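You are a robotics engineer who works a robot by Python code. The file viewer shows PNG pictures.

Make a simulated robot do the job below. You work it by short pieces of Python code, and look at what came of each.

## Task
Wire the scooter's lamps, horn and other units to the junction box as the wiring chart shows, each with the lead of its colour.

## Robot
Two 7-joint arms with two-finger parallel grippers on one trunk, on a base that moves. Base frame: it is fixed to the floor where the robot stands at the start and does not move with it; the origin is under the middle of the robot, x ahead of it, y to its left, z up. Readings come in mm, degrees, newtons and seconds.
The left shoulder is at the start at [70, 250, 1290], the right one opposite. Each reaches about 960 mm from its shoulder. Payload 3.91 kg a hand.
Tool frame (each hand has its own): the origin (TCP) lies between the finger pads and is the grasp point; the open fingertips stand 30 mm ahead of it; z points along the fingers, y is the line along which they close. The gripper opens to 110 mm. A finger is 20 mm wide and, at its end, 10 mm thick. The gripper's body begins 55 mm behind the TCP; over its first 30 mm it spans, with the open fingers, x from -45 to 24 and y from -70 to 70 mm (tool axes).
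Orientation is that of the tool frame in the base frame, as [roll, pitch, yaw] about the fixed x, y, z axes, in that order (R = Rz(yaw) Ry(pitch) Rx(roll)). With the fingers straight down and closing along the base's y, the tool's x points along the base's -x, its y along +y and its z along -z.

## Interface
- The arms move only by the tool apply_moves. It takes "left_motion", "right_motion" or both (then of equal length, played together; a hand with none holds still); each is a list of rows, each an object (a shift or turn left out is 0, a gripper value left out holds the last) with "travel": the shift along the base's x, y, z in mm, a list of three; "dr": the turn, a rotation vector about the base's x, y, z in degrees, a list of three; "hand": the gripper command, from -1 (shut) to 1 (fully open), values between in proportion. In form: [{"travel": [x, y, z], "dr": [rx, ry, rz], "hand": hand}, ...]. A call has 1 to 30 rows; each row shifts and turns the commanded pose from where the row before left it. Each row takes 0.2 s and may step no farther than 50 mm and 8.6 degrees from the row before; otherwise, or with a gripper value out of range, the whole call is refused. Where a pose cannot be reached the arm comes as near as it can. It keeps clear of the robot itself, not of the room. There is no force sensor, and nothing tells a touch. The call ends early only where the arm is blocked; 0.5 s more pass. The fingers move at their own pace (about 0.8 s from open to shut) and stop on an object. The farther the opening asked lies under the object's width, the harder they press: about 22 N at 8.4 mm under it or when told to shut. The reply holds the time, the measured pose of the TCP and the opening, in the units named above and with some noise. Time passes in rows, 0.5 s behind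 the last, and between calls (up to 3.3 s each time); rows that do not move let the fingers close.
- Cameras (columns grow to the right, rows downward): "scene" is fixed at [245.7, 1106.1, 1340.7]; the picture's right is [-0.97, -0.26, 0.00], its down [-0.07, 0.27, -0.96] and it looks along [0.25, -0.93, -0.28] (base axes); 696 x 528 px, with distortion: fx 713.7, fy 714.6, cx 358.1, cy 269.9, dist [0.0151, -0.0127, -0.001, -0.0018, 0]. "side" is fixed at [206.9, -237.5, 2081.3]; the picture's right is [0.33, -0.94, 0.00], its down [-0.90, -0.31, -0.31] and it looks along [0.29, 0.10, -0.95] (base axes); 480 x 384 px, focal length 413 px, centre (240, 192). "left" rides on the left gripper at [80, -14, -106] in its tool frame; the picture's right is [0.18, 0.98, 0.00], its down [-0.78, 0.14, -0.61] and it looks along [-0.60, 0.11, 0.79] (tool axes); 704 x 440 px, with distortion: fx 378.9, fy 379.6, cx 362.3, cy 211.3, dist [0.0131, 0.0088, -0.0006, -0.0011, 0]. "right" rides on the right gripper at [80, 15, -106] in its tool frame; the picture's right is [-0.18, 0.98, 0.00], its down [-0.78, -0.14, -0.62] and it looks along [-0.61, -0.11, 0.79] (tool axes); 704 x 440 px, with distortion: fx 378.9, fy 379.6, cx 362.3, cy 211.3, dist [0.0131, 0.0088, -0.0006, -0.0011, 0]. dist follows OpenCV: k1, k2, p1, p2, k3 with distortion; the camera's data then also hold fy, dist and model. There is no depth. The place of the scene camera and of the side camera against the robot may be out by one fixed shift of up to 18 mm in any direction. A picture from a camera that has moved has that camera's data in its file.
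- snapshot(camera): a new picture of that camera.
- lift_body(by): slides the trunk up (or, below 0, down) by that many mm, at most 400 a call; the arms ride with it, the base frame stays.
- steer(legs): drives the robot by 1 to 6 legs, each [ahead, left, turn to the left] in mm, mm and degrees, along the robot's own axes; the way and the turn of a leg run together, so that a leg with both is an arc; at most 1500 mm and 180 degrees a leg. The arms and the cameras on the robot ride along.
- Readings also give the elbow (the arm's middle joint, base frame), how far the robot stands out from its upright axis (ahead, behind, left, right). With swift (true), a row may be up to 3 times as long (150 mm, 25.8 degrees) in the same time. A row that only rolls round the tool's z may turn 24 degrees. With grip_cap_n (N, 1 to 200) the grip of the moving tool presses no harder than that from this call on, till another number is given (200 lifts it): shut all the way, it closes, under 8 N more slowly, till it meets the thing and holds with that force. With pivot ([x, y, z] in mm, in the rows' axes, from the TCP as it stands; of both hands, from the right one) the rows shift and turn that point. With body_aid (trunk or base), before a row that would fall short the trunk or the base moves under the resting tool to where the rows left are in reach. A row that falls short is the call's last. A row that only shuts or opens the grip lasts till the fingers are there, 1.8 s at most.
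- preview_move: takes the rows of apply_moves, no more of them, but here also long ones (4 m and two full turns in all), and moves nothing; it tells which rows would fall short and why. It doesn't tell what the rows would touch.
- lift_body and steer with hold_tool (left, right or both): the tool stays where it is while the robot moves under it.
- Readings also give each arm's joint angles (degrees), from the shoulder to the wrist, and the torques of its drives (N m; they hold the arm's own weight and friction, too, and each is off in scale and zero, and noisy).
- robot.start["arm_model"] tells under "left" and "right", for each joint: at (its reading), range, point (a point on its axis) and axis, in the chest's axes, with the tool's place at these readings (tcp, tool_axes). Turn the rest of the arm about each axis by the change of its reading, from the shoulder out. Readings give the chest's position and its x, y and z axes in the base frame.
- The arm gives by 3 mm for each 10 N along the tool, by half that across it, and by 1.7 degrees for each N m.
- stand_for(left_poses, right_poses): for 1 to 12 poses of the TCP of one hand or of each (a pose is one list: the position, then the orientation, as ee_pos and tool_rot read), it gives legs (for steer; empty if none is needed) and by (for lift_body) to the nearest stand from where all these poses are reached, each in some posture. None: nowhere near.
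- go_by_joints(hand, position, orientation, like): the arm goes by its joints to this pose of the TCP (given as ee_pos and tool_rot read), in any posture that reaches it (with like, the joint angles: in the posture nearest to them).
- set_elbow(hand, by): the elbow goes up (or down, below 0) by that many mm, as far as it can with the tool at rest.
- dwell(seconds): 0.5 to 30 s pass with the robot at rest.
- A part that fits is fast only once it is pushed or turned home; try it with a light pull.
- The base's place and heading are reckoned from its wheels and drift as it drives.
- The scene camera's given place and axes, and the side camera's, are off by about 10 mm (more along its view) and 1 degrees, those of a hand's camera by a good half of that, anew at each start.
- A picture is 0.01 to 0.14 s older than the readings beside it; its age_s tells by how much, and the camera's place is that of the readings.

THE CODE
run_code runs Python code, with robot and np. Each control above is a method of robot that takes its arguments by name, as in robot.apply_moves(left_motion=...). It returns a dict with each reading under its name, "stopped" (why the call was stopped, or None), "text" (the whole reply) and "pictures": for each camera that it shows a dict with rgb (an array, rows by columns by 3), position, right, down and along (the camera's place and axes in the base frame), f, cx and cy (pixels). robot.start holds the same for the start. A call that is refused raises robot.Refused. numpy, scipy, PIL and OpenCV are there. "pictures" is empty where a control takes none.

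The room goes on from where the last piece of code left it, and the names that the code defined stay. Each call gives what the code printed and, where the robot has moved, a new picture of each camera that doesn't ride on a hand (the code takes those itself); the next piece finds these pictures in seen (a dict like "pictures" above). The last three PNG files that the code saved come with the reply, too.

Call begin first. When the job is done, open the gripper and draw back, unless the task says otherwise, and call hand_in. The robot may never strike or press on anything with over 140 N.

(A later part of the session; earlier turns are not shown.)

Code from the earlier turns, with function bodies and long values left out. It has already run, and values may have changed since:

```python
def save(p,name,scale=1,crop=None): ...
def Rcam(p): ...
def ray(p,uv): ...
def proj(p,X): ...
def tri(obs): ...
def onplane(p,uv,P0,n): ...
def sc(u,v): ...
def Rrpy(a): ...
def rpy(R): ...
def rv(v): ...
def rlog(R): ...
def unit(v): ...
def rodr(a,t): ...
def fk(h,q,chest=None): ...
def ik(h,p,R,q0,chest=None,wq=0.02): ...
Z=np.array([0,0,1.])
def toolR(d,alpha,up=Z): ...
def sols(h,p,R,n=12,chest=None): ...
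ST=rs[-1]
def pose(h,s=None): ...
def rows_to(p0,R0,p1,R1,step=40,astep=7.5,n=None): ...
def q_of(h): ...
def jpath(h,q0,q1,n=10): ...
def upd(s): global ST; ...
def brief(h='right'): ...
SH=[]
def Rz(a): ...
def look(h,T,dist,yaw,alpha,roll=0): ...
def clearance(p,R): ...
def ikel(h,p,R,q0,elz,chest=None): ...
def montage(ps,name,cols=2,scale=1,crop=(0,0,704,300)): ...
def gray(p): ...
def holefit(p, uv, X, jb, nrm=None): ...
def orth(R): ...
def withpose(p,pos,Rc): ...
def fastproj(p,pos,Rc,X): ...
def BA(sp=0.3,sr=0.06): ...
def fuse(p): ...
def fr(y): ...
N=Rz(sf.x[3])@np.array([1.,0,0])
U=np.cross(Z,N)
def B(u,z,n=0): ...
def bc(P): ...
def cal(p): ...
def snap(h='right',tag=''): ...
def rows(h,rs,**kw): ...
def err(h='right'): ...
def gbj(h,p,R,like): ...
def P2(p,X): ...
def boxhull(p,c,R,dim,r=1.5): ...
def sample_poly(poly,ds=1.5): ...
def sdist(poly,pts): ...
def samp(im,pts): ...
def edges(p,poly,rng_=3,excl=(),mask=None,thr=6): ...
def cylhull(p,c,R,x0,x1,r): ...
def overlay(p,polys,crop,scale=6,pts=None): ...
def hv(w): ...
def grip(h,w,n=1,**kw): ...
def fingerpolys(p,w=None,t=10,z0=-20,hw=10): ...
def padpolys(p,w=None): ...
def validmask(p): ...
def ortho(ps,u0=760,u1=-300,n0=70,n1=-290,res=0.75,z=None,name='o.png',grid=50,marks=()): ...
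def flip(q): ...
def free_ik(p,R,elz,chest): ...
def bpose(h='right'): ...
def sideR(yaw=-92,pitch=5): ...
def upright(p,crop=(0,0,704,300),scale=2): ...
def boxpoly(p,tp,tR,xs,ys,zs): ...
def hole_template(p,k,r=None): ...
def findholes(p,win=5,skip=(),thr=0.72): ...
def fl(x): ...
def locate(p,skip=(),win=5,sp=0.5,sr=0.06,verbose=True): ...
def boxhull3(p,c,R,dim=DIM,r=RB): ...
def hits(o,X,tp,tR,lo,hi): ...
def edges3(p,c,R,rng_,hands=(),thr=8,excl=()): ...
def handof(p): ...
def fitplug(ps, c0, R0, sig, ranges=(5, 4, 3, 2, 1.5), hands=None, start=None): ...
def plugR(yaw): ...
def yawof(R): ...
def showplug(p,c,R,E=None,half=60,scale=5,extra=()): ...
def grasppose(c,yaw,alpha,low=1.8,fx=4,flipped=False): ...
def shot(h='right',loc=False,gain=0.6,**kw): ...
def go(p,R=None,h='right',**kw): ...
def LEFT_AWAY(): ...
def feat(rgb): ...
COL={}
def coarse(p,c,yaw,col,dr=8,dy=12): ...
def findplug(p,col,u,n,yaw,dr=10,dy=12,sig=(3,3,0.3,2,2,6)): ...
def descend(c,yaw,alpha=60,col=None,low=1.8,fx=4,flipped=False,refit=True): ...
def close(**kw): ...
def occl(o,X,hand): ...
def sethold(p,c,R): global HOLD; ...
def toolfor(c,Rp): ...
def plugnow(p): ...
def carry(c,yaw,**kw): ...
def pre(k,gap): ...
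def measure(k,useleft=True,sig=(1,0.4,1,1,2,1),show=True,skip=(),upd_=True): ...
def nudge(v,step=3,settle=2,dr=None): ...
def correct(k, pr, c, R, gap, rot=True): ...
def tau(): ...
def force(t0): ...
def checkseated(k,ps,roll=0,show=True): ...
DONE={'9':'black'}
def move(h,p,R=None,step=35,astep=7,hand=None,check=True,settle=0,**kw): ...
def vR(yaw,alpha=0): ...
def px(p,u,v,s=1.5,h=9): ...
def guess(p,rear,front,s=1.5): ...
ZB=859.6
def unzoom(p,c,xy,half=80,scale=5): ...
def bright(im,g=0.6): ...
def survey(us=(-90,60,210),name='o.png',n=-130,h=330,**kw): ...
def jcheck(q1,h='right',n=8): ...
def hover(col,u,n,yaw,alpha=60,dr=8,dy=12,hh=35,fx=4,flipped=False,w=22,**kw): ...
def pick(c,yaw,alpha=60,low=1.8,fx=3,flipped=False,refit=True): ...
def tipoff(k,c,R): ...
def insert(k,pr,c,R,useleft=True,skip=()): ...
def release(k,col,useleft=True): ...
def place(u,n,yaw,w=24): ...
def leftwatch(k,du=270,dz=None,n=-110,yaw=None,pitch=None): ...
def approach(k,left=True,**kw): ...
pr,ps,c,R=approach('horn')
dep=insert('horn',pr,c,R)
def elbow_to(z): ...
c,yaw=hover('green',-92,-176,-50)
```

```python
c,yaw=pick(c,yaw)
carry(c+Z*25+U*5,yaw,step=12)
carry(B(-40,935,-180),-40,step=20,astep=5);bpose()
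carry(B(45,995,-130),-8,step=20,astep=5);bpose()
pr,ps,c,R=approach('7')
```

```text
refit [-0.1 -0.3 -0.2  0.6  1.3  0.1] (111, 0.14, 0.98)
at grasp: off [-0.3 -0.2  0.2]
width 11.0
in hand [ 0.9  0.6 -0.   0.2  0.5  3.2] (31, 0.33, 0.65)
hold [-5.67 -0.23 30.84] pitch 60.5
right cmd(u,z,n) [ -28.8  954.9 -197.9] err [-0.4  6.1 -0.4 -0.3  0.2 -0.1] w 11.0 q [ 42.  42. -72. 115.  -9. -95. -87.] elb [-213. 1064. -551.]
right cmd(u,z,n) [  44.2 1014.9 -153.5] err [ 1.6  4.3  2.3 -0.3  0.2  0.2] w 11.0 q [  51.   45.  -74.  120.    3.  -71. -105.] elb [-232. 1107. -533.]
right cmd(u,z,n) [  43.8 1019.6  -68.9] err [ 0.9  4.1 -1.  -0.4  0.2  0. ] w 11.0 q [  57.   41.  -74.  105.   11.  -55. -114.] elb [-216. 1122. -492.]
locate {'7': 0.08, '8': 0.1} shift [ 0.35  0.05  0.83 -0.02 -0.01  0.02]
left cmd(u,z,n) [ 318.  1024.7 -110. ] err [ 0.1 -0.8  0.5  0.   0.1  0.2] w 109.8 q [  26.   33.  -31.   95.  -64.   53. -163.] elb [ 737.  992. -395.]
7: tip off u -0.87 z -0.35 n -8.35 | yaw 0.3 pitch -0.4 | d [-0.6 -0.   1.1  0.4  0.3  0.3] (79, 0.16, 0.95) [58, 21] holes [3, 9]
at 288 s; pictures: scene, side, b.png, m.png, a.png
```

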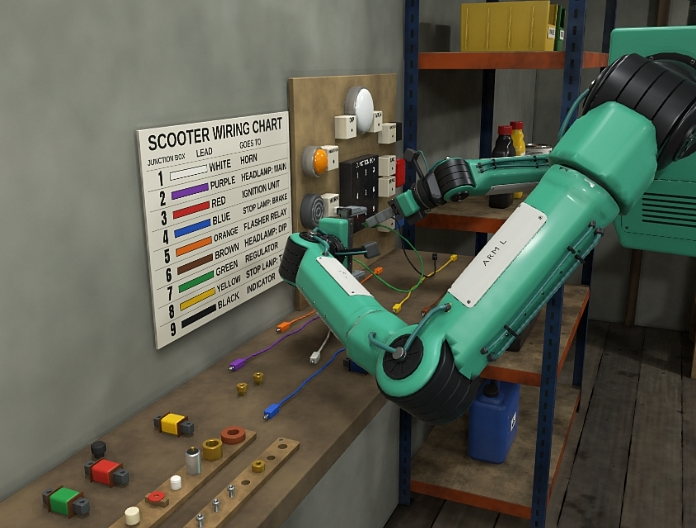

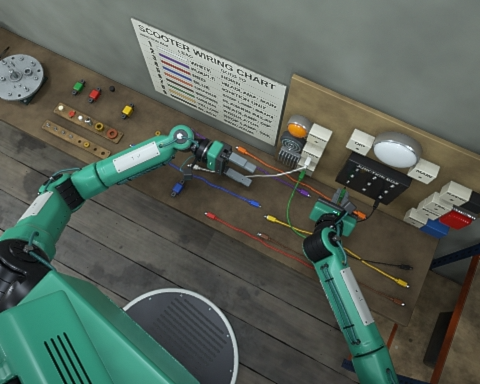

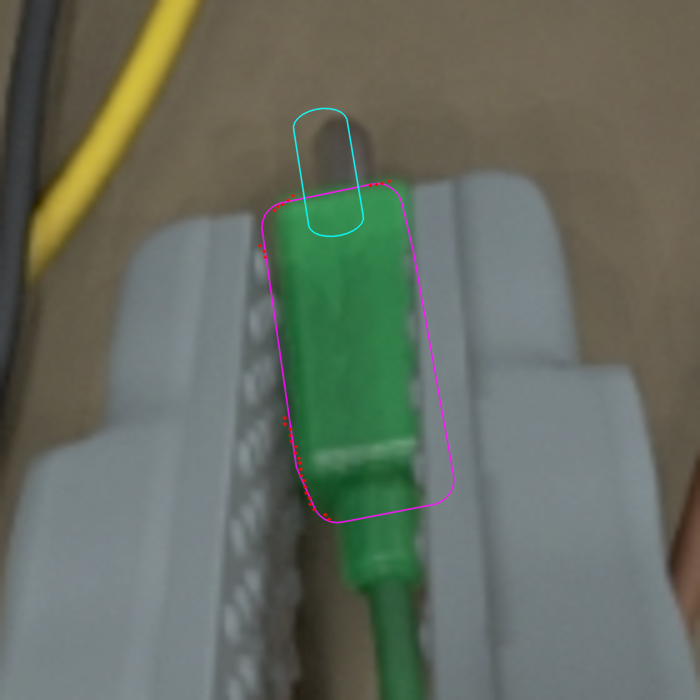

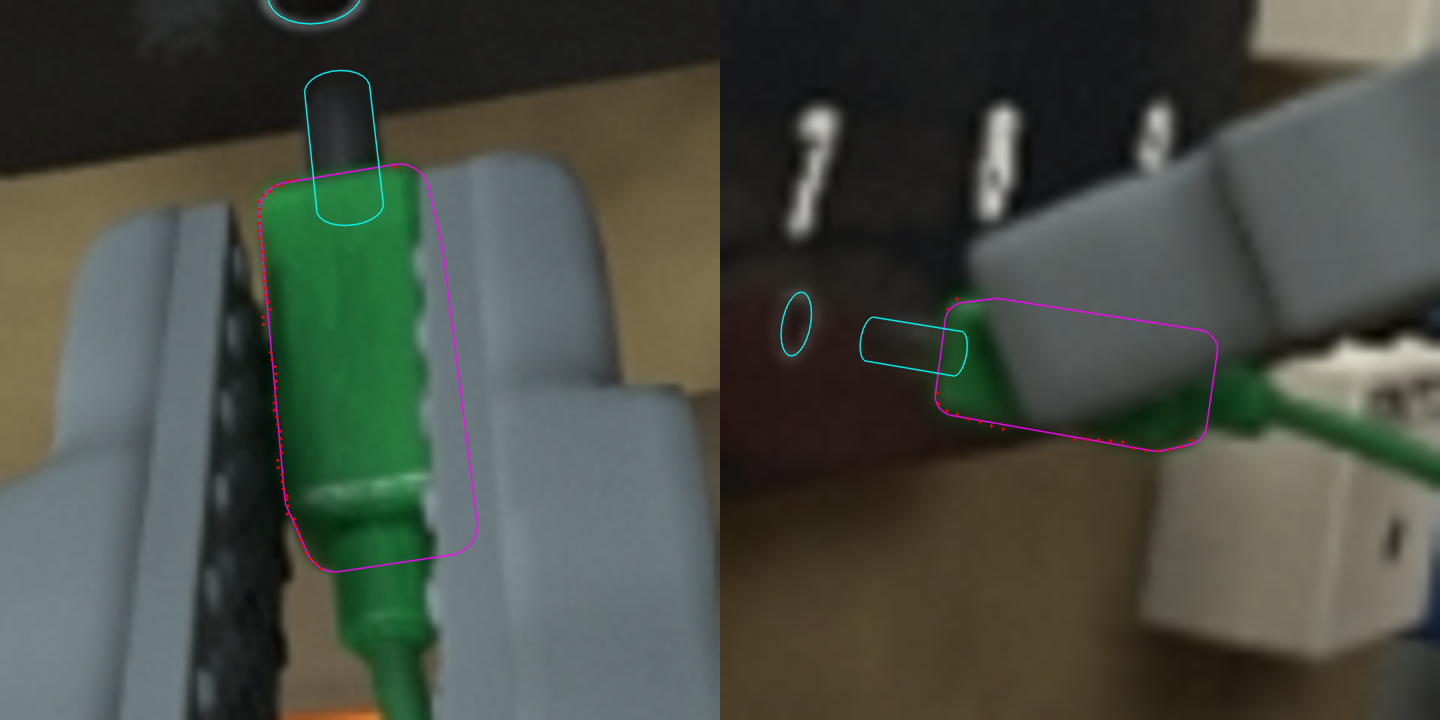

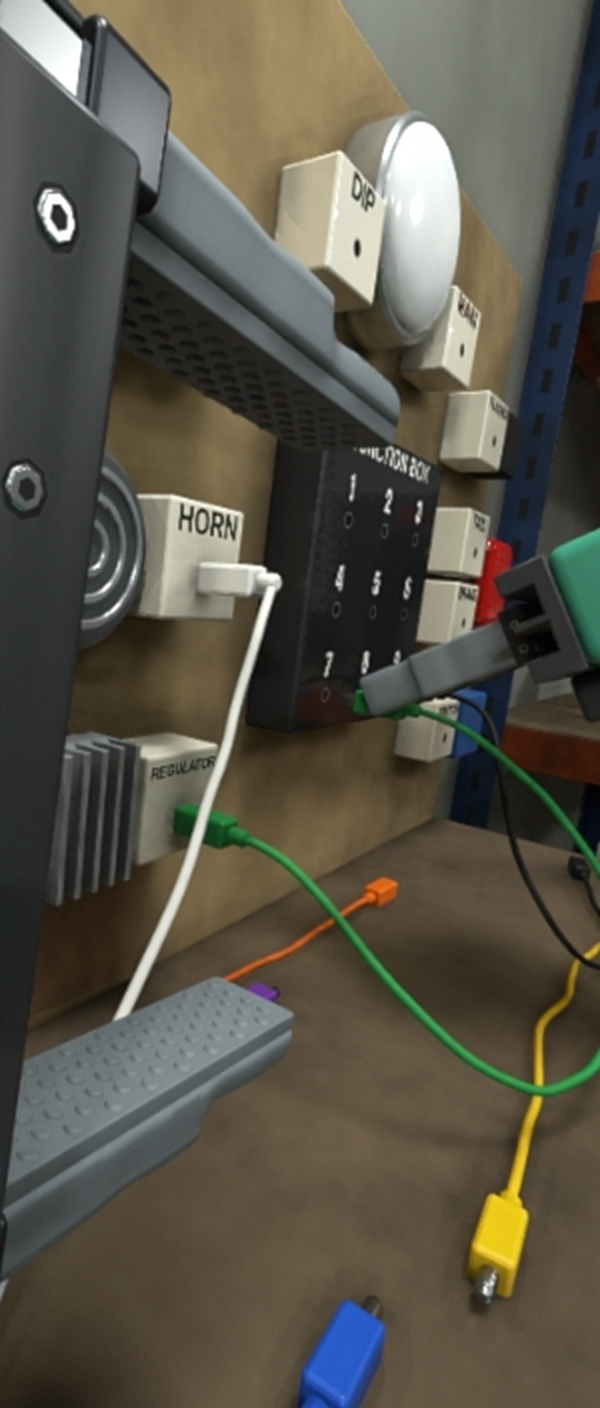

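```python
import inspect
def insert(k,pr,c,R,useleft=True,skip=()):
    sk=tuple(DONE)+tuple(skip)
    M=lambda show=False,sk2=():measure(k,useleft,show=show,skip=sk+tuple(sk2))
    sethold(pr,c,R)
    for i in range(4):
        o=tipoff(k,c,R)
        if np.hypot(o[0],o[1])<0.6 and i>0: break
        if i==0: correct(k,pr,c,R,3.5)
        else: nudge(-0.65*(o[0]*U+o[1]*Z))
        pr,ps,c,R=M()
    o=tipoff(k,c,R);assert np.hypot(o[0],o[1])<0.95 and -6<o[2]<-1.5,'not aligned'
    t0=tau();at=o[2]
    nudge(N*(5-at),step=2);at=5;pr,ps,c,R=M(sk2=(k,));o=tipoff(k,c,R);print('   F',force(t0))
    if o[2]<1.8:
        M(True);nudge(-N*9);raise RuntimeError('did not enter')
    nudge(N*11,step=1.6);at=16;pr,ps,c,R=M(sk2=(k,));o=tipoff(k,c,R);print('   F',force(t0))
    if o[2]<9.0:
        nudge(N*2.5,step=1);at+=2.5;pr,ps,c,R=M(sk2=(k,));o=tipoff(k,c,R);print('   F',force(t0))
    nudge(-N*(at-8),step=2.5);pr,ps,c,R=M(sk2=(k,));o3=tipoff(k,c,R);print('   pull F',force(t0))
    nudge(N*6,step=2);pr,ps,c,R=M(True,sk2=(k,));o4=tipoff(k,c,R);print('   F',force(t0))
    nudge(-N*3,settle=0)
    return (o[2]+o4[2])/2
dep=insert('7',pr,c,R)
if dep>8.8: release('7','green')
```

```text
hold [-5.03  0.63 29.84] pitch 60.8
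7: tip off u 1.36 z 0.95 n -4.30 | yaw 0.2 pitch -0.1 | d [ 0.  -0.   0.3  0.6 -0.3  0.3] (77, 0.14, 0.88) [60, 17] holes [3, 8]
7: tip off u 0.72 z 0.68 n -3.92 | yaw 0.3 pitch -0.4 | d [ 0.1 -0.   0.2  0.6 -0.   0.3] (77, 0.13, 0.88) [60, 17] holes [3, 8]
7: tip off u 0.08 z -0.22 n -3.59 | yaw 0.2 pitch 0.2 | d [ 0.1 -0.   0.2  0.6 -0.6  0.3] (81, 0.14, 0.83) [61, 20] holes [3, 8]
7: tip off u 0.02 z 0.46 n 3.34 | yaw 0.2 pitch 2.6 | d [ 0.1  0.  -0.1  0.3 -3.   0.2] (78, 0.19, 0.88) [62, 16] holes [3, 7]
   F [-0.9 -0.7  4.9]
7: tip off u 0.09 z 0.41 n 10.34 | yaw 0.5 pitch 0.8 | d [ 0.1  0.   0.2  0.7 -1.8  0.4] (79, 0.13, 0.91) [63, 16] holes [3, 7]
   F [-0.4  1.1 13.7]
move err right [ 2.3  4.6 -0.3 -0.4 -0.  -0.1]
7: tip off u 0.06 z 0.37 n 10.38 | yaw 0.3 pitch 1.7 | d [ 0.   0.   0.2  0.7 -1.8  0.4] (81, 0.15, 0.93) [64, 17] holes [3, 8]
   pull F [ 1.2 -1.6 -0.6]
7: tip off u 0.08 z 0.41 n 10.35 | yaw 0.4 pitch 1.1 | d [ 0.1  0.   0.1  0.7 -1.8  0.4] (79, 0.15, 0.91) [62, 17] holes [3, 7]
   F [ 0.1 -1.   9.3]
7 seat gap -0.11 d [0.1 0.2 0.2 2.  0.3 1.2] (143, 0.16, 0.87)
at 300 s; pictures: scene, side, a.png, m.png
```

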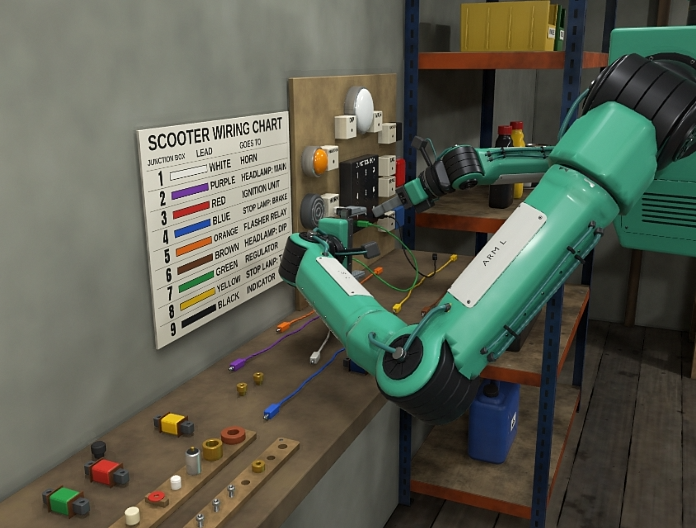

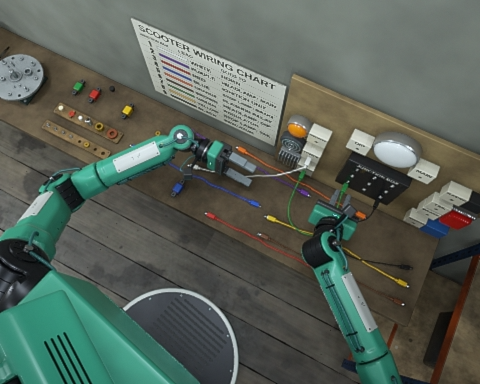

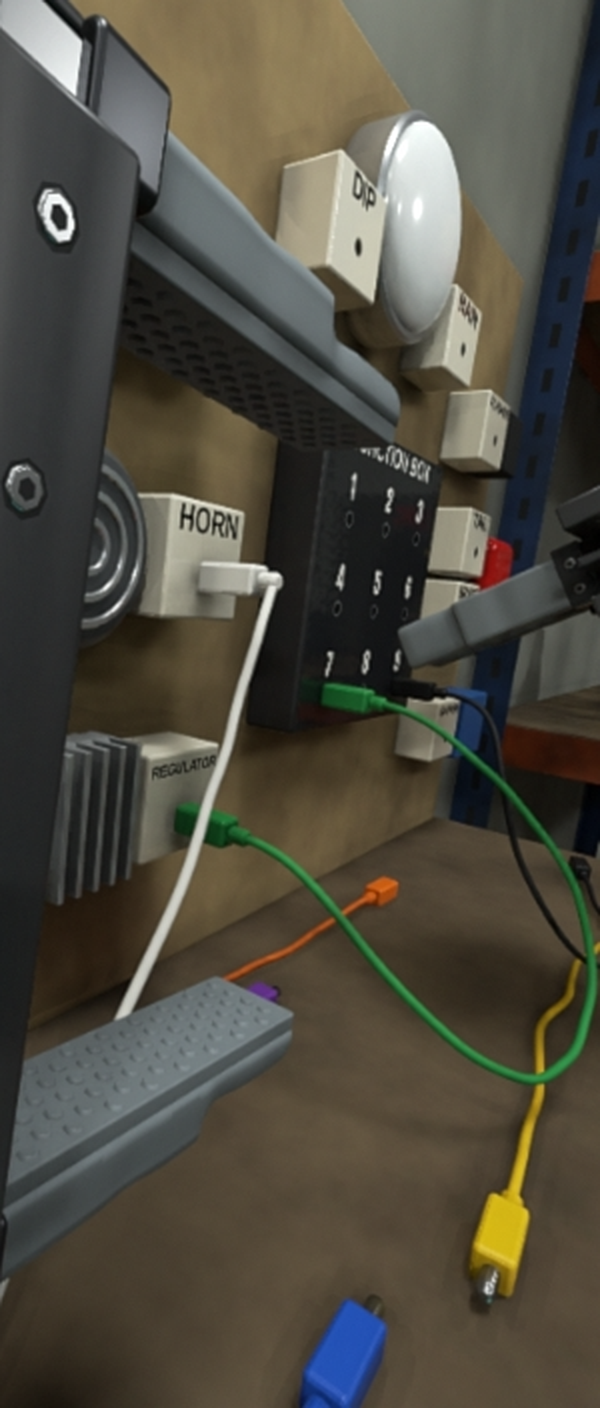

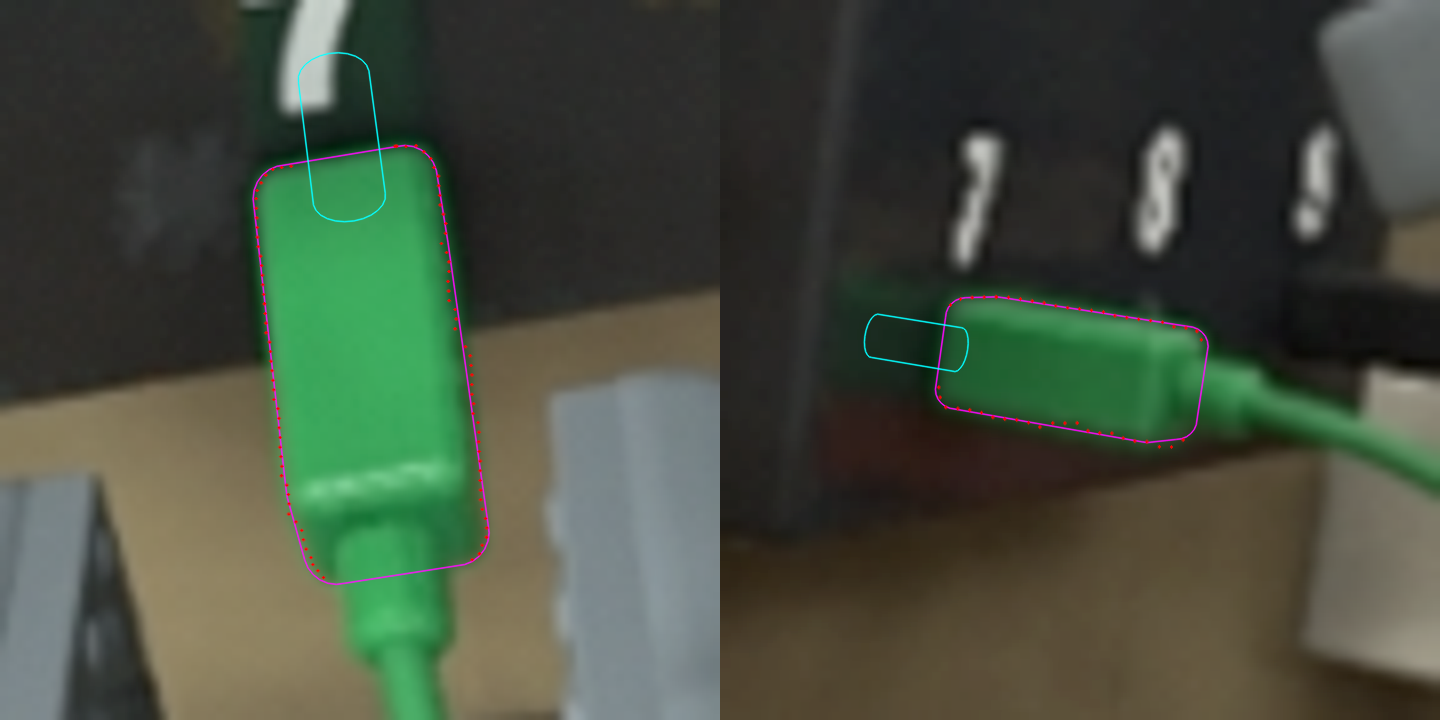

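```python
move('right',B(40,1070,-200),vR(0,55));elbow_to(1050)
move('right',B(-130,1020,-200),vR(-40,30));bpose()
move('right',B(-205,960,-130),vR(-75,0));bpose()
c,yaw=hover('black',-218,-101,-75,alpha=0,fx=0)
```

```text
right cmd(u,z,n) [  40. 1070. -200.] err [ 0.9  4.6 -1.  -0.3 -0.1  0.2] w 21.1 q [  35.   45.  -47.  130.   18.  -75. -130.] elb [-222. 1058. -583.]
right cmd(u,z,n) [-130. 1020. -200.] err [-0.1  4.8  0.7 -0.2  0.2 -0.2] w 21.1 q [  37.   47.  -37.  112.   32.  -98. -115.] elb [-235. 1072. -583.]
right cmd(u,z,n) [-205.  960. -130.] err [-0.9  4.5 -0.8  0.1  0.   0.3] w 21.1 q [  46.   34.  -28.   72.   44. -105. -106.] elb [-184. 1073. -495.]
right cmd(u,z,n) [-222.5  926.2  -99.9] err [0.8 4.3 0.7 0.1 0.  0.4] w 22.4 q [  50.   30.  -30.   59.   42.  -98. -111.] elb [-170. 1080. -467.]
plug [-211.7  865.6 -103.6] yaw -71.1 d [ 0.  -0.2 -0.   3.3  0.1 -0.1] (49, 0.15, 0.76)
at 308 s; pictures: scene, side, b.png
```

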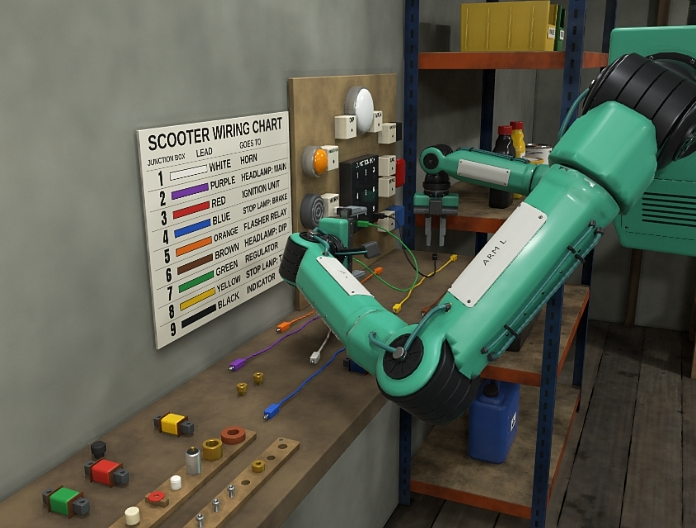

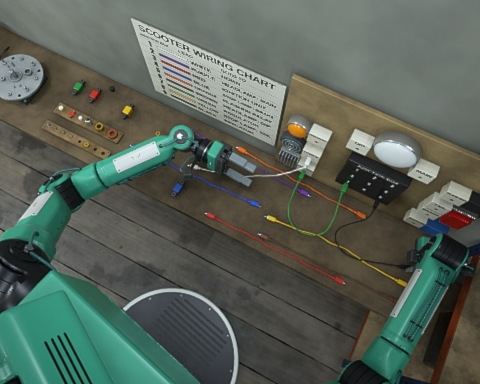

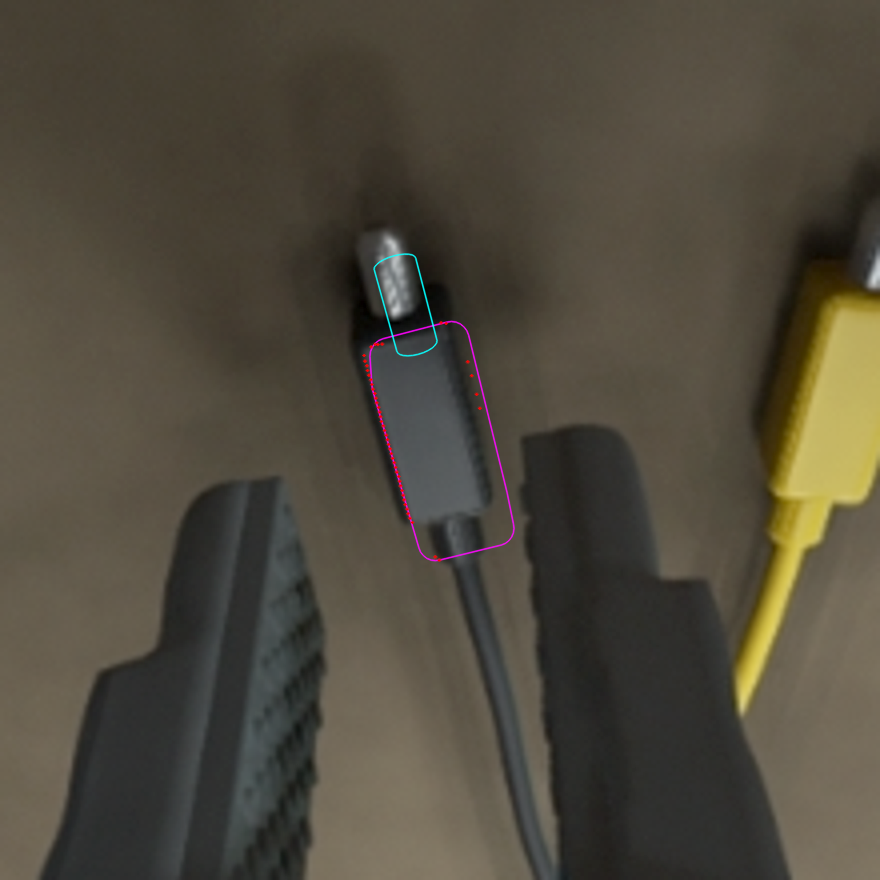

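```python
def findplug(p,col,u,n,yaw,dr=10,dy=12,sig=(3,3,0.3,1.5,1.5,6)):
    c,y=coarse(p,B(u,ZB+6,n),yaw,col,dr,dy)
    R=plugR(y);COL['_']=np.median(samp(np.asarray(p['rgb']).astype(float),P2(p,np.array([c+R@[a,b,6] for a in(-6,-3,0,3,6) for b in(-2,0,2)]))),0)
    c,y=coarse(p,c,y,'_',8,8);best=None
    for dx in((0,-5,-2.5,2.5,5) if col in('black','brown') else (0,-3,3)):
        r_=fitplug([p],c+plugR(y)[:,0]*dx,plugR(y),sig,(3.5,2.5,2,1.5));sc_=r_[4][0]*r_[4][2]
        if best is None or sc_>best[0]: best=(sc_,r_)
    c,R,d,E,st=best[1]
    print('plug',bc(c).round(1),'yaw',round(yawof(R),1),'d',d.round(1),st);return c,R,E[0]
p=SH[-1];c,Rp,E=findplug(p,'black',-217,-101,-73,dr=5);yaw=yawof(Rp)
save(bright(showplug(p,c,Rp,E,half=70,scale=5),0.75),'b.png')
```

```text
plug [-216.4  865.5 -102.3] yaw -71.8 d [ 1.   0.  -0.1 -0.7 -0.6 -2.8] (48, 0.07, 0.94)
at 308 s; pictures: b.png
```

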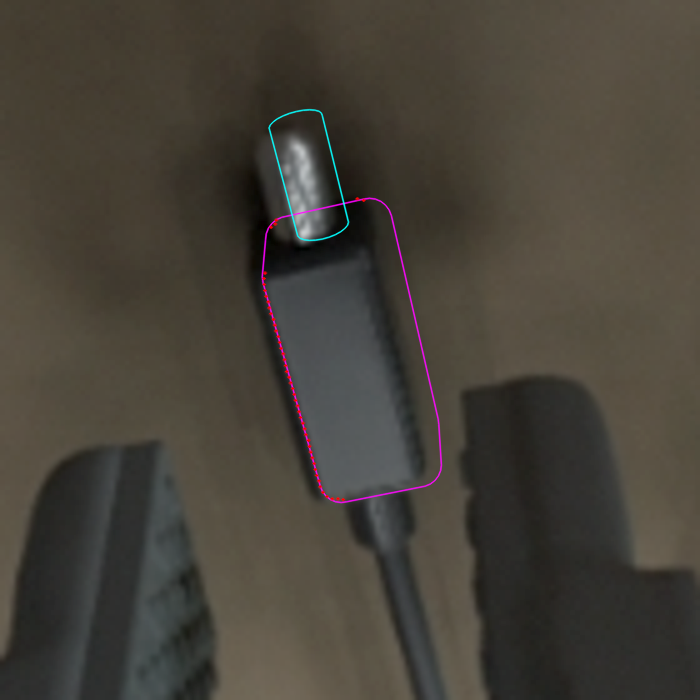

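```python
c=c+Rp[:,1]*1.2
g,R=grasppose(c,yaw,25,2.5,0);go(g+Z*30,R)
c,yaw=pick(c,yaw,alpha=25,low=2.5,fx=0,refit=False)
carry(c+Z*20+U*3,yaw,step=12)
carry(B(-195,885,-108),-22,step=15,astep=5)
p=place(-195,-108,-22);bpose()
move('right',B(-185,940,-145),vR(-30,60));bpose()
c,yaw=hover('black',-195,-108,-30,dy=24)
```

```text
at grasp: off [0.4 0.3 0.2]
width 10.9
in hand [ 0.5  0.6  0.1 -0.7 -0.2  0.8] (65, 0.29, 0.68)
hold [ 0.29  0.44 32.08] pitch 25.1
right cmd(u,z,n) [-194.3  929.6 -120.4] err [-0.1  4.7  1.  -0.3  0.   0.4] w 24.3 q [  41.   45.  -42.   87.   42.  -75. -143.] elb [-232. 1080. -563.]
right cmd(u,z,n) [-185.  940. -145.] err [ 1.4  5.6  0.5 -0.1  0.2  0.1] w 24.3 q [  24.   48.  -40.  102.   -2.  -60. -112.] elb [-228. 1043. -637.]
right cmd(u,z,n) [-180.9  918.9 -139.1] err [ 1.1  4.4  0.7 -0.3  0.1  0.1] w 22.0 q [  24.   45.  -40.  100.   -5.  -58. -111.] elb [-217. 1027. -634.]
plug [-197.9  865.6 -108.4] yaw -26.3 d [ 2.   0.   0.   1.1 -0.  -0.3] (43, 0.19, 0.95)
at 320 s; pictures: scene, side, a.png, b.png
```

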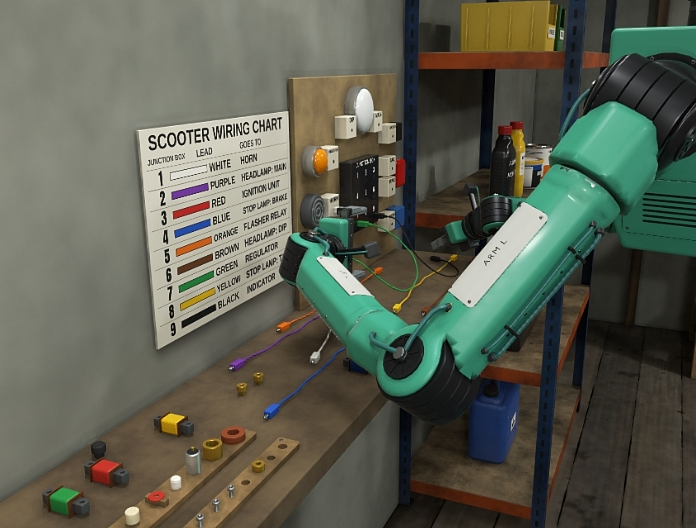

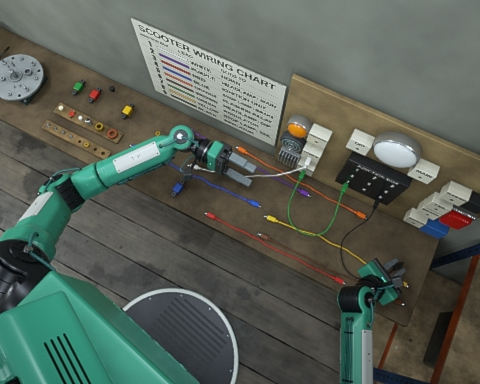

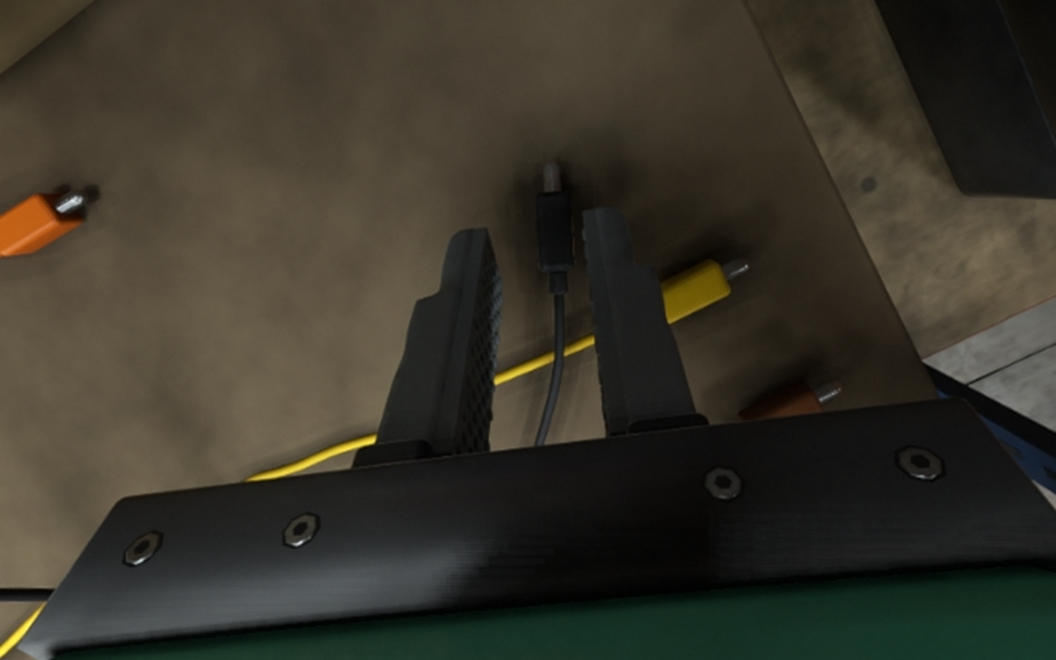

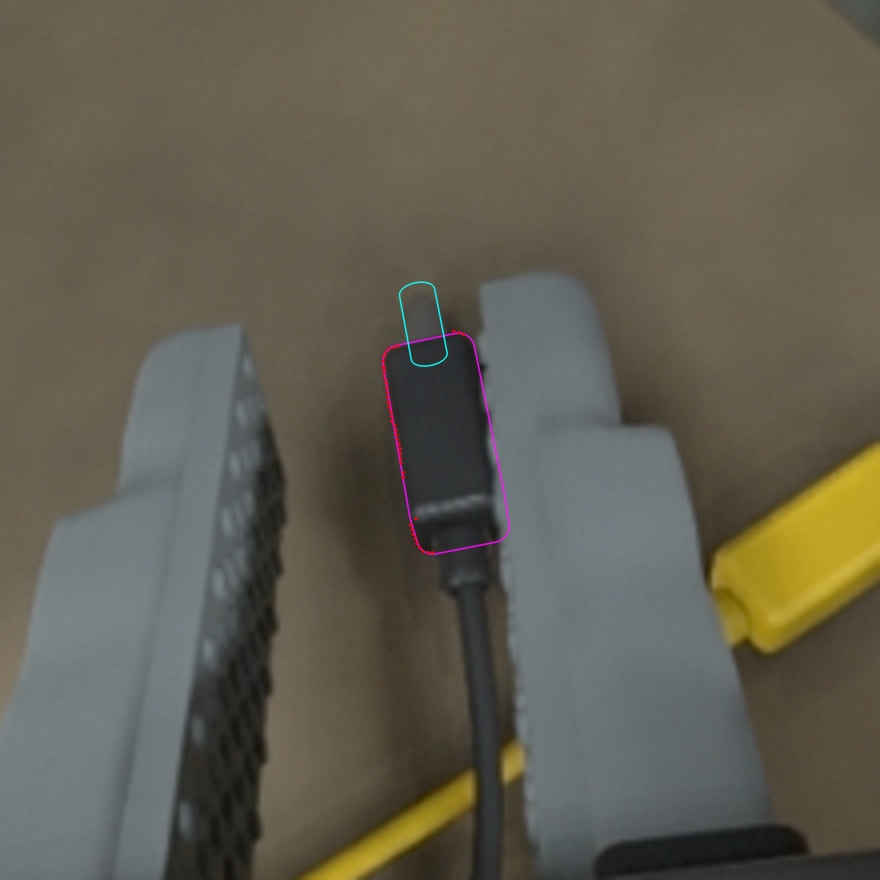

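```python
LEFT_AWAY()
c,yaw=pick(c,yaw)
carry(c+Z*30,yaw,step=12)
carry(B(-170,1000,-150),-15,step=22,astep=5);bpose()
carry(B(-70,1110,-160),0,step=22,astep=5);bpose()
carry(B(110,1160,-120),0,step=22,astep=5);bpose()
pr,ps,c,R=approach('ind')
```

```text
refit [-1.1  0.  -0.1 -2.4  2.3 -1. ] (91, 0.17, 0.79)
at grasp: off [-0.4  0.1 -0.1]
width 10.7
in hand [ 0.2 -0.4 -0.1 -0.9  1.5  0. ] (55, 0.14, 0.91)
hold [-4.2   0.75 29.98] pitch 61.4
right cmd(u,z,n) [-168.3 1018.3 -172.7] err [ 0.3  5.5 -1.5 -0.6  0.   0. ] w 10.7 q [  26.   60.  -40.  114.   11.  -51. -119.] elb [-279. 1108. -671.]
right cmd(u,z,n) [ -74.6 1128.3 -183.6] err [ 0.6  4.8  0.1 -0.4 -0.2 -0. ] w 10.7 q [  38.   62.  -41.  126.   30.  -57. -132.] elb [-286. 1139. -646.]
right cmd(u,z,n) [ 105.4 1178.3 -143.6] err [-0.   5.1  1.1 -0.4 -0.3 -0. ] w 10.7 q [  54.   33.  -52.  125.   18.  -85. -128.] elb [-178. 1095. -467.]
right cmd(u,z,n) [ 165.4 1172.   -68.6] err [ 0.2  5.5 -0.6 -0.4 -0.2  0.1] w 10.7 q [  58.   21.  -56.  110.   14.  -82. -128.] elb [-113. 1098. -409.]
locate {'ind': 0.01} shift [-0.04 -0.3  -0.03 -0.    0.   -0.01]
left cmd(u,z,n) [ 440.  1178.7 -110. ] err [ 0.5 -0.6  0.3 -0.1  0.2 -0. ] w 109.8 q [  30.   49.  -20.  104.  -53.   59. -150.] elb [ 827. 1066. -391.]
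ind: tip off u 0.68 z -0.91 n -5.85 | yaw -0.2 pitch -3.6 | d [ 0.5  0.2 -0.8 -0.7  3.8 -0.2] (67, 0.2, 0.85) [50, 17] holes [1, 7]
at 337 s; pictures: scene, side, b.png, m.png, a.png
```

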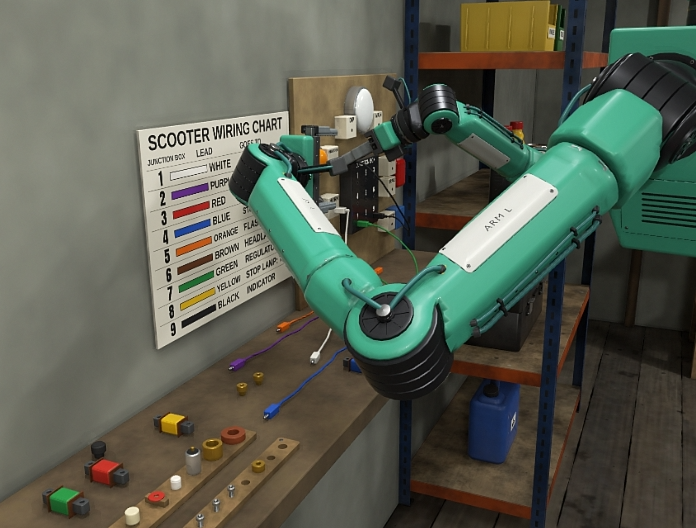

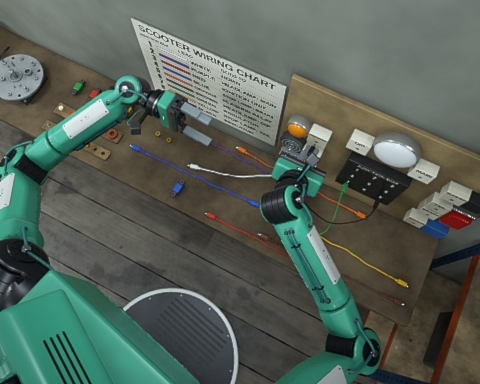

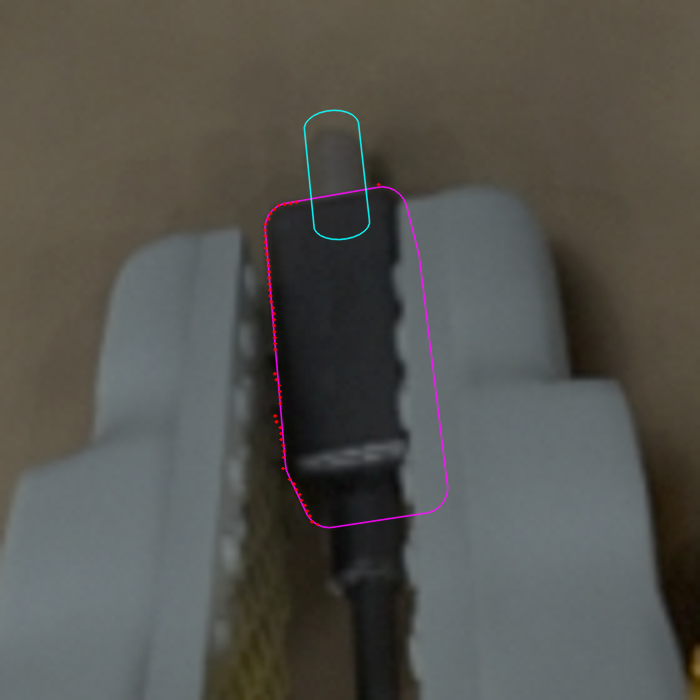

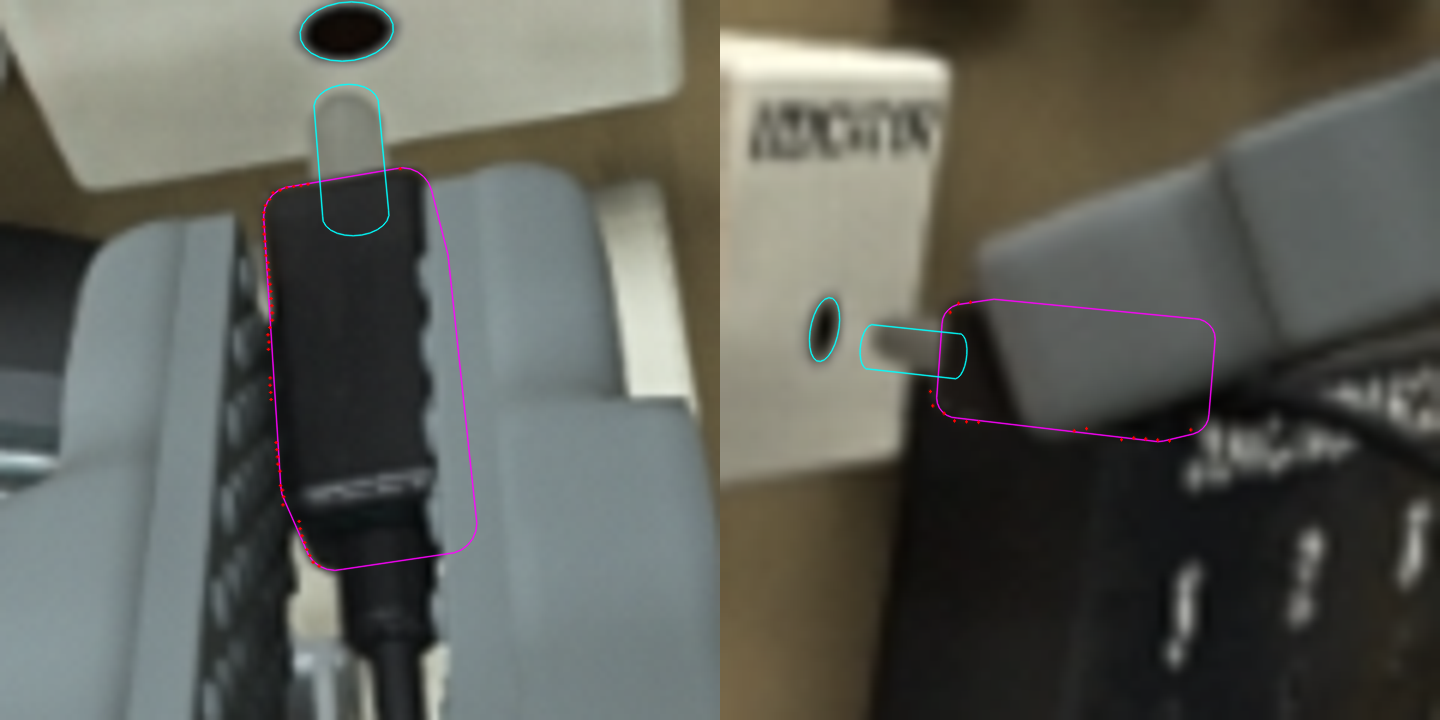

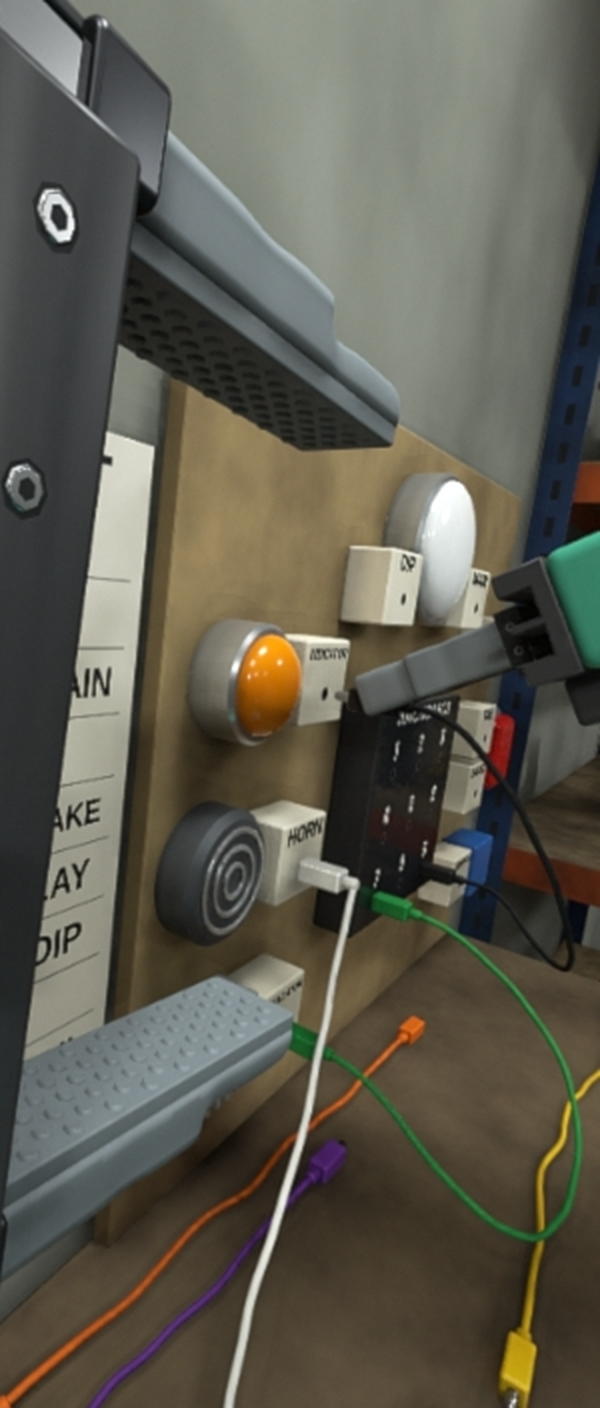

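```python
def setpitch(a):
    global HOLD
    x=np.array([np.cos(np.radians(a)),0,np.sin(np.radians(a))]);y=HOLD[1][:,1];HOLD=(HOLD[0],np.array([x,y,np.cross(x,y)]).T)
setpitch(60);measure.__defaults__=(True,(1,0.4,0.8,0.7,0.4,0.5),True,(),True)
carry(pre('ind',7),0,step=8,settle=2)
pr,ps,c,R=measure('ind',skip=tuple(DONE))
dep=insert('ind',pr,c,R)
if dep>8.8: release('ind','black')
```

```text
ind: tip off u -0.41 z -1.05 n -5.73 | yaw -0.3 pitch -0.1 | d [-0.1  0.  -0.3 -0.4  0.1 -0.2] (58, 0.18, 0.74) [48, 10] holes [1, 7]
hold [-4.53  0.58 30.02] pitch 60.1
ind: tip off u -0.63 z 1.55 n -4.89 | yaw -0.2 pitch -0.2 | d [-0.1 -0.   0.2 -0.4  0.1 -0.2] (53, 0.18, 0.79) [45, 8] holes [1, 7]
ind: tip off u 0.90 z 0.43 n -4.79 | yaw -0.0 pitch -0.2 | d [-0.3 -0.1  0.4 -0.4  0.  -0.1] (54, 0.17, 0.83) [44, 10] holes [1, 7]
ind: tip off u -0.06 z 0.24 n -4.63 | yaw -0.1 pitch -0.3 | d [-0.6 -0.1  1.  -0.4  0.2 -0.1] (55, 0.22, 0.75) [47, 8] holes [1, 7]
ind: tip off u -0.61 z 0.37 n 3.09 | yaw -0.3 pitch -0.4 | d [-0.1 -0.   1.  -0.3  0.2 -0.4] (68, 0.26, 0.76) [55, 13] holes [0, 4]
   F [1.3 0.7 4. ]
ind: tip off u -0.54 z 0.16 n 10.46 | yaw -0.5 pitch -0.6 | d [-0.1 -0.1  0.9 -0.5  0.2 -0.4] (68, 0.23, 0.76) [54, 14] holes [0, 3]
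   F [ 2.3  0.  13.1]
move err right [ 3.2  5.  -0.2 -0.6 -0.2  0. ]
ind: tip off u -0.42 z 0.06 n 9.83 | yaw -0.3 pitch 0.1 | d [-0.1 -0.   0.9 -0.4  0.1 -0.3] (66, 0.23, 0.77) [54, 12] holes [0, 4]
   pull F [ 0.4 -2.5 -6.1]
ind: tip off u -0.39 z 0.11 n 9.39 | yaw -0.2 pitch -0.6 | d [-0.3 -0.1  1.2 -0.5  0.1 -0.3] (66, 0.27, 0.79) [55, 11] holes [0, 5]
   F [0.  1.  6.5]
ind seat gap 0.05 d [-0.   0.8 -0.5  2.6  0.3  0.3] (141, 0.29, 0.74)
at 349 s; pictures: scene, side, a.png, m.png
```

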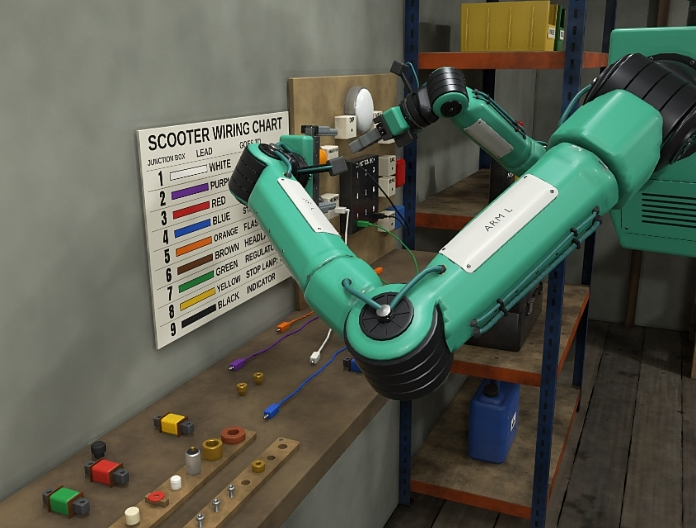

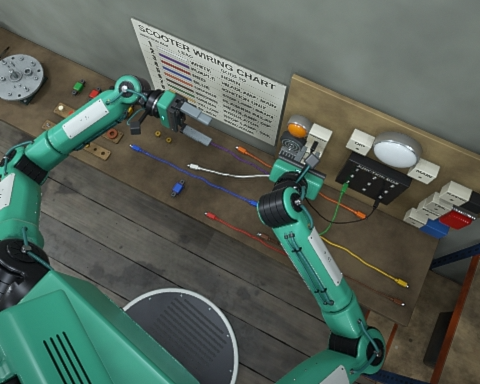

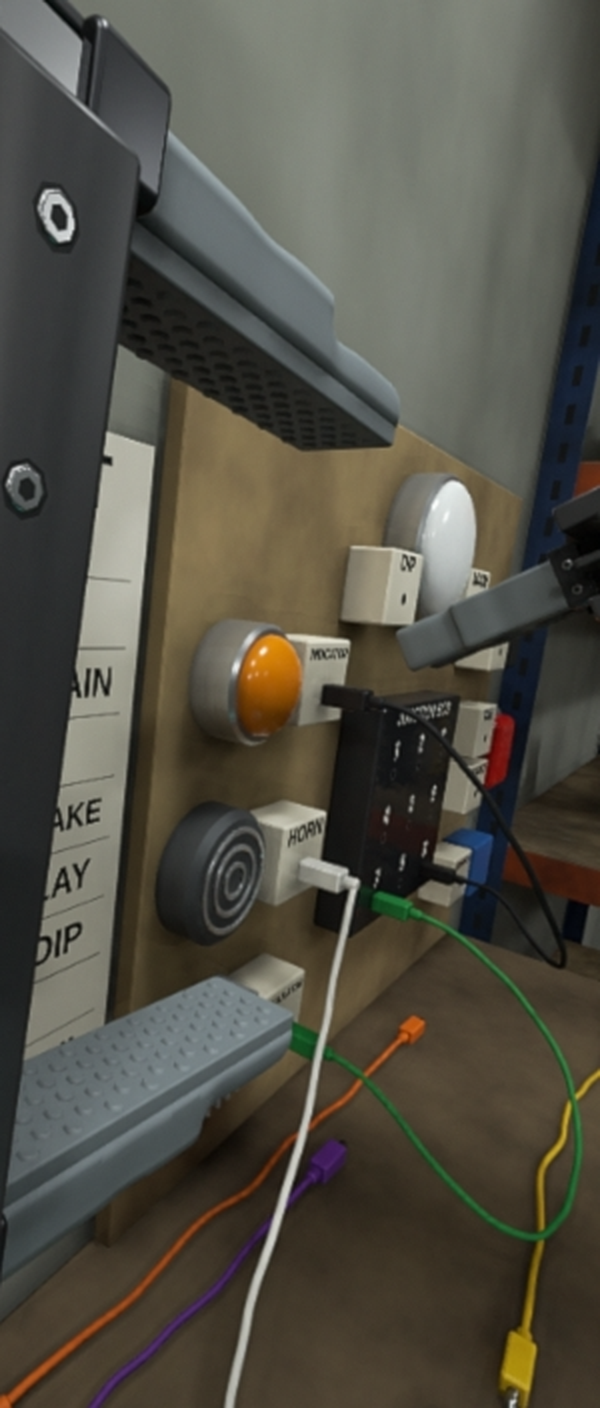

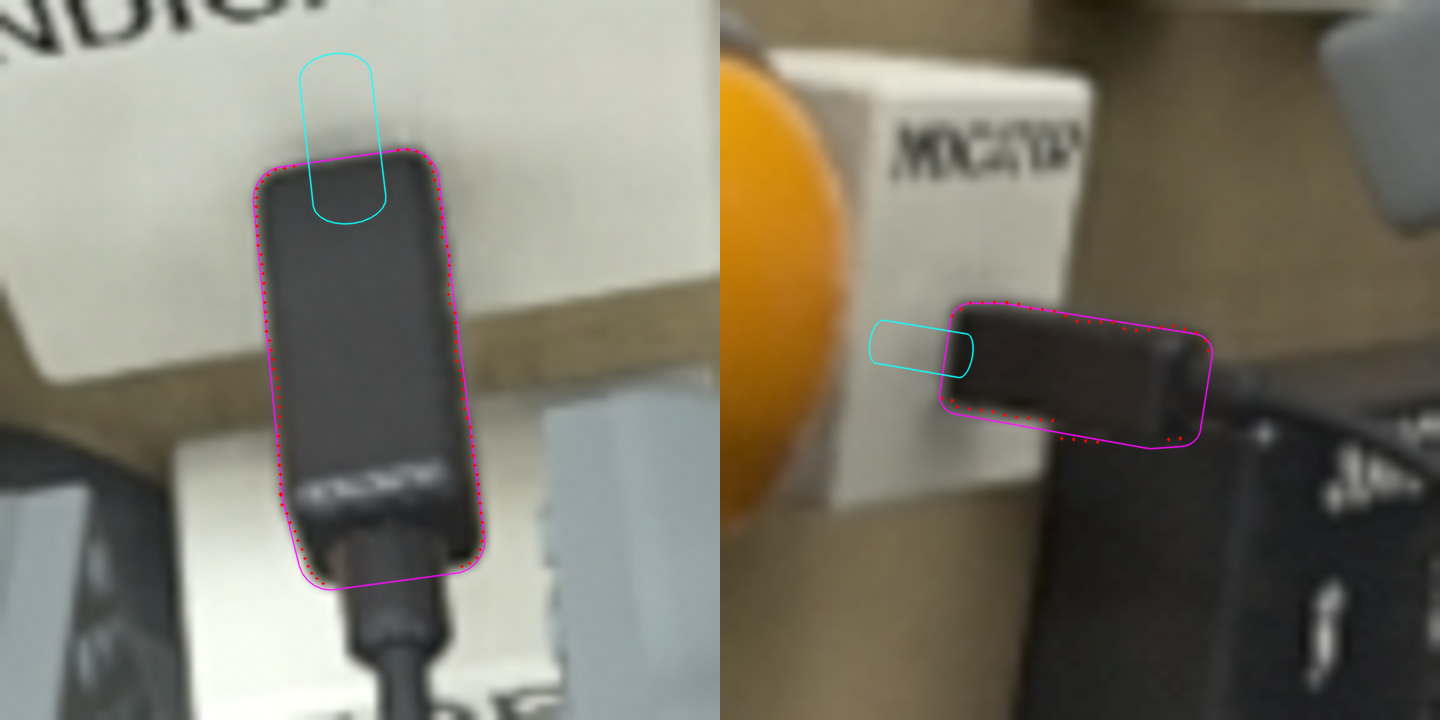

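```python
move('right',B(150,1190,-230),vR(0,65));LEFT_AWAY()
def front(name='f.png',u=0,z=1130,n=-270,al=88):
    move('right',B(u,z,n),vR(-3,al),hand=1,settle=1);p=shot(loc=True,skip=tuple(DONE),verbose=False);save(p,name,2,(0,0,704,330));return p
pf=front(n=-240);bpose()
def survey(us=(200,50,-100),name='o.png',n=-160,h=340,**kw):
    ps=[]
    for u in us:
        p,R=look('right',B(u,860,n),h,-5,45,0);move('right',p,R,hand=1,settle=1);ps.append(shot())
    ortho(ps,name=name,**kw);return ps
ps=survey(us=(-100,80,280),u0=620,u1=-300,res=0.65);bpose()
```

```text
right cmd(u,z,n) [  -0. 1130. -240.] err [ 0.4  5.4  0.8 -0.2 -0.1 -0.1] w 110.0 q [  27.   59.  -51.  138.  -26.  -57. -100.] elb [-272. 1103. -665.]
right cmd(u,z,n) [ 276.6 1047.1 -257.8] err [ 0.9  4.5 -1.6 -0.4 -0.  -0.2] w 110.0 q [  49.   12.  -75.  125.    8. -110. -106.] elb [ -43. 1033. -422.]
at 358 s; pictures: scene, side, f.png, o.png
```

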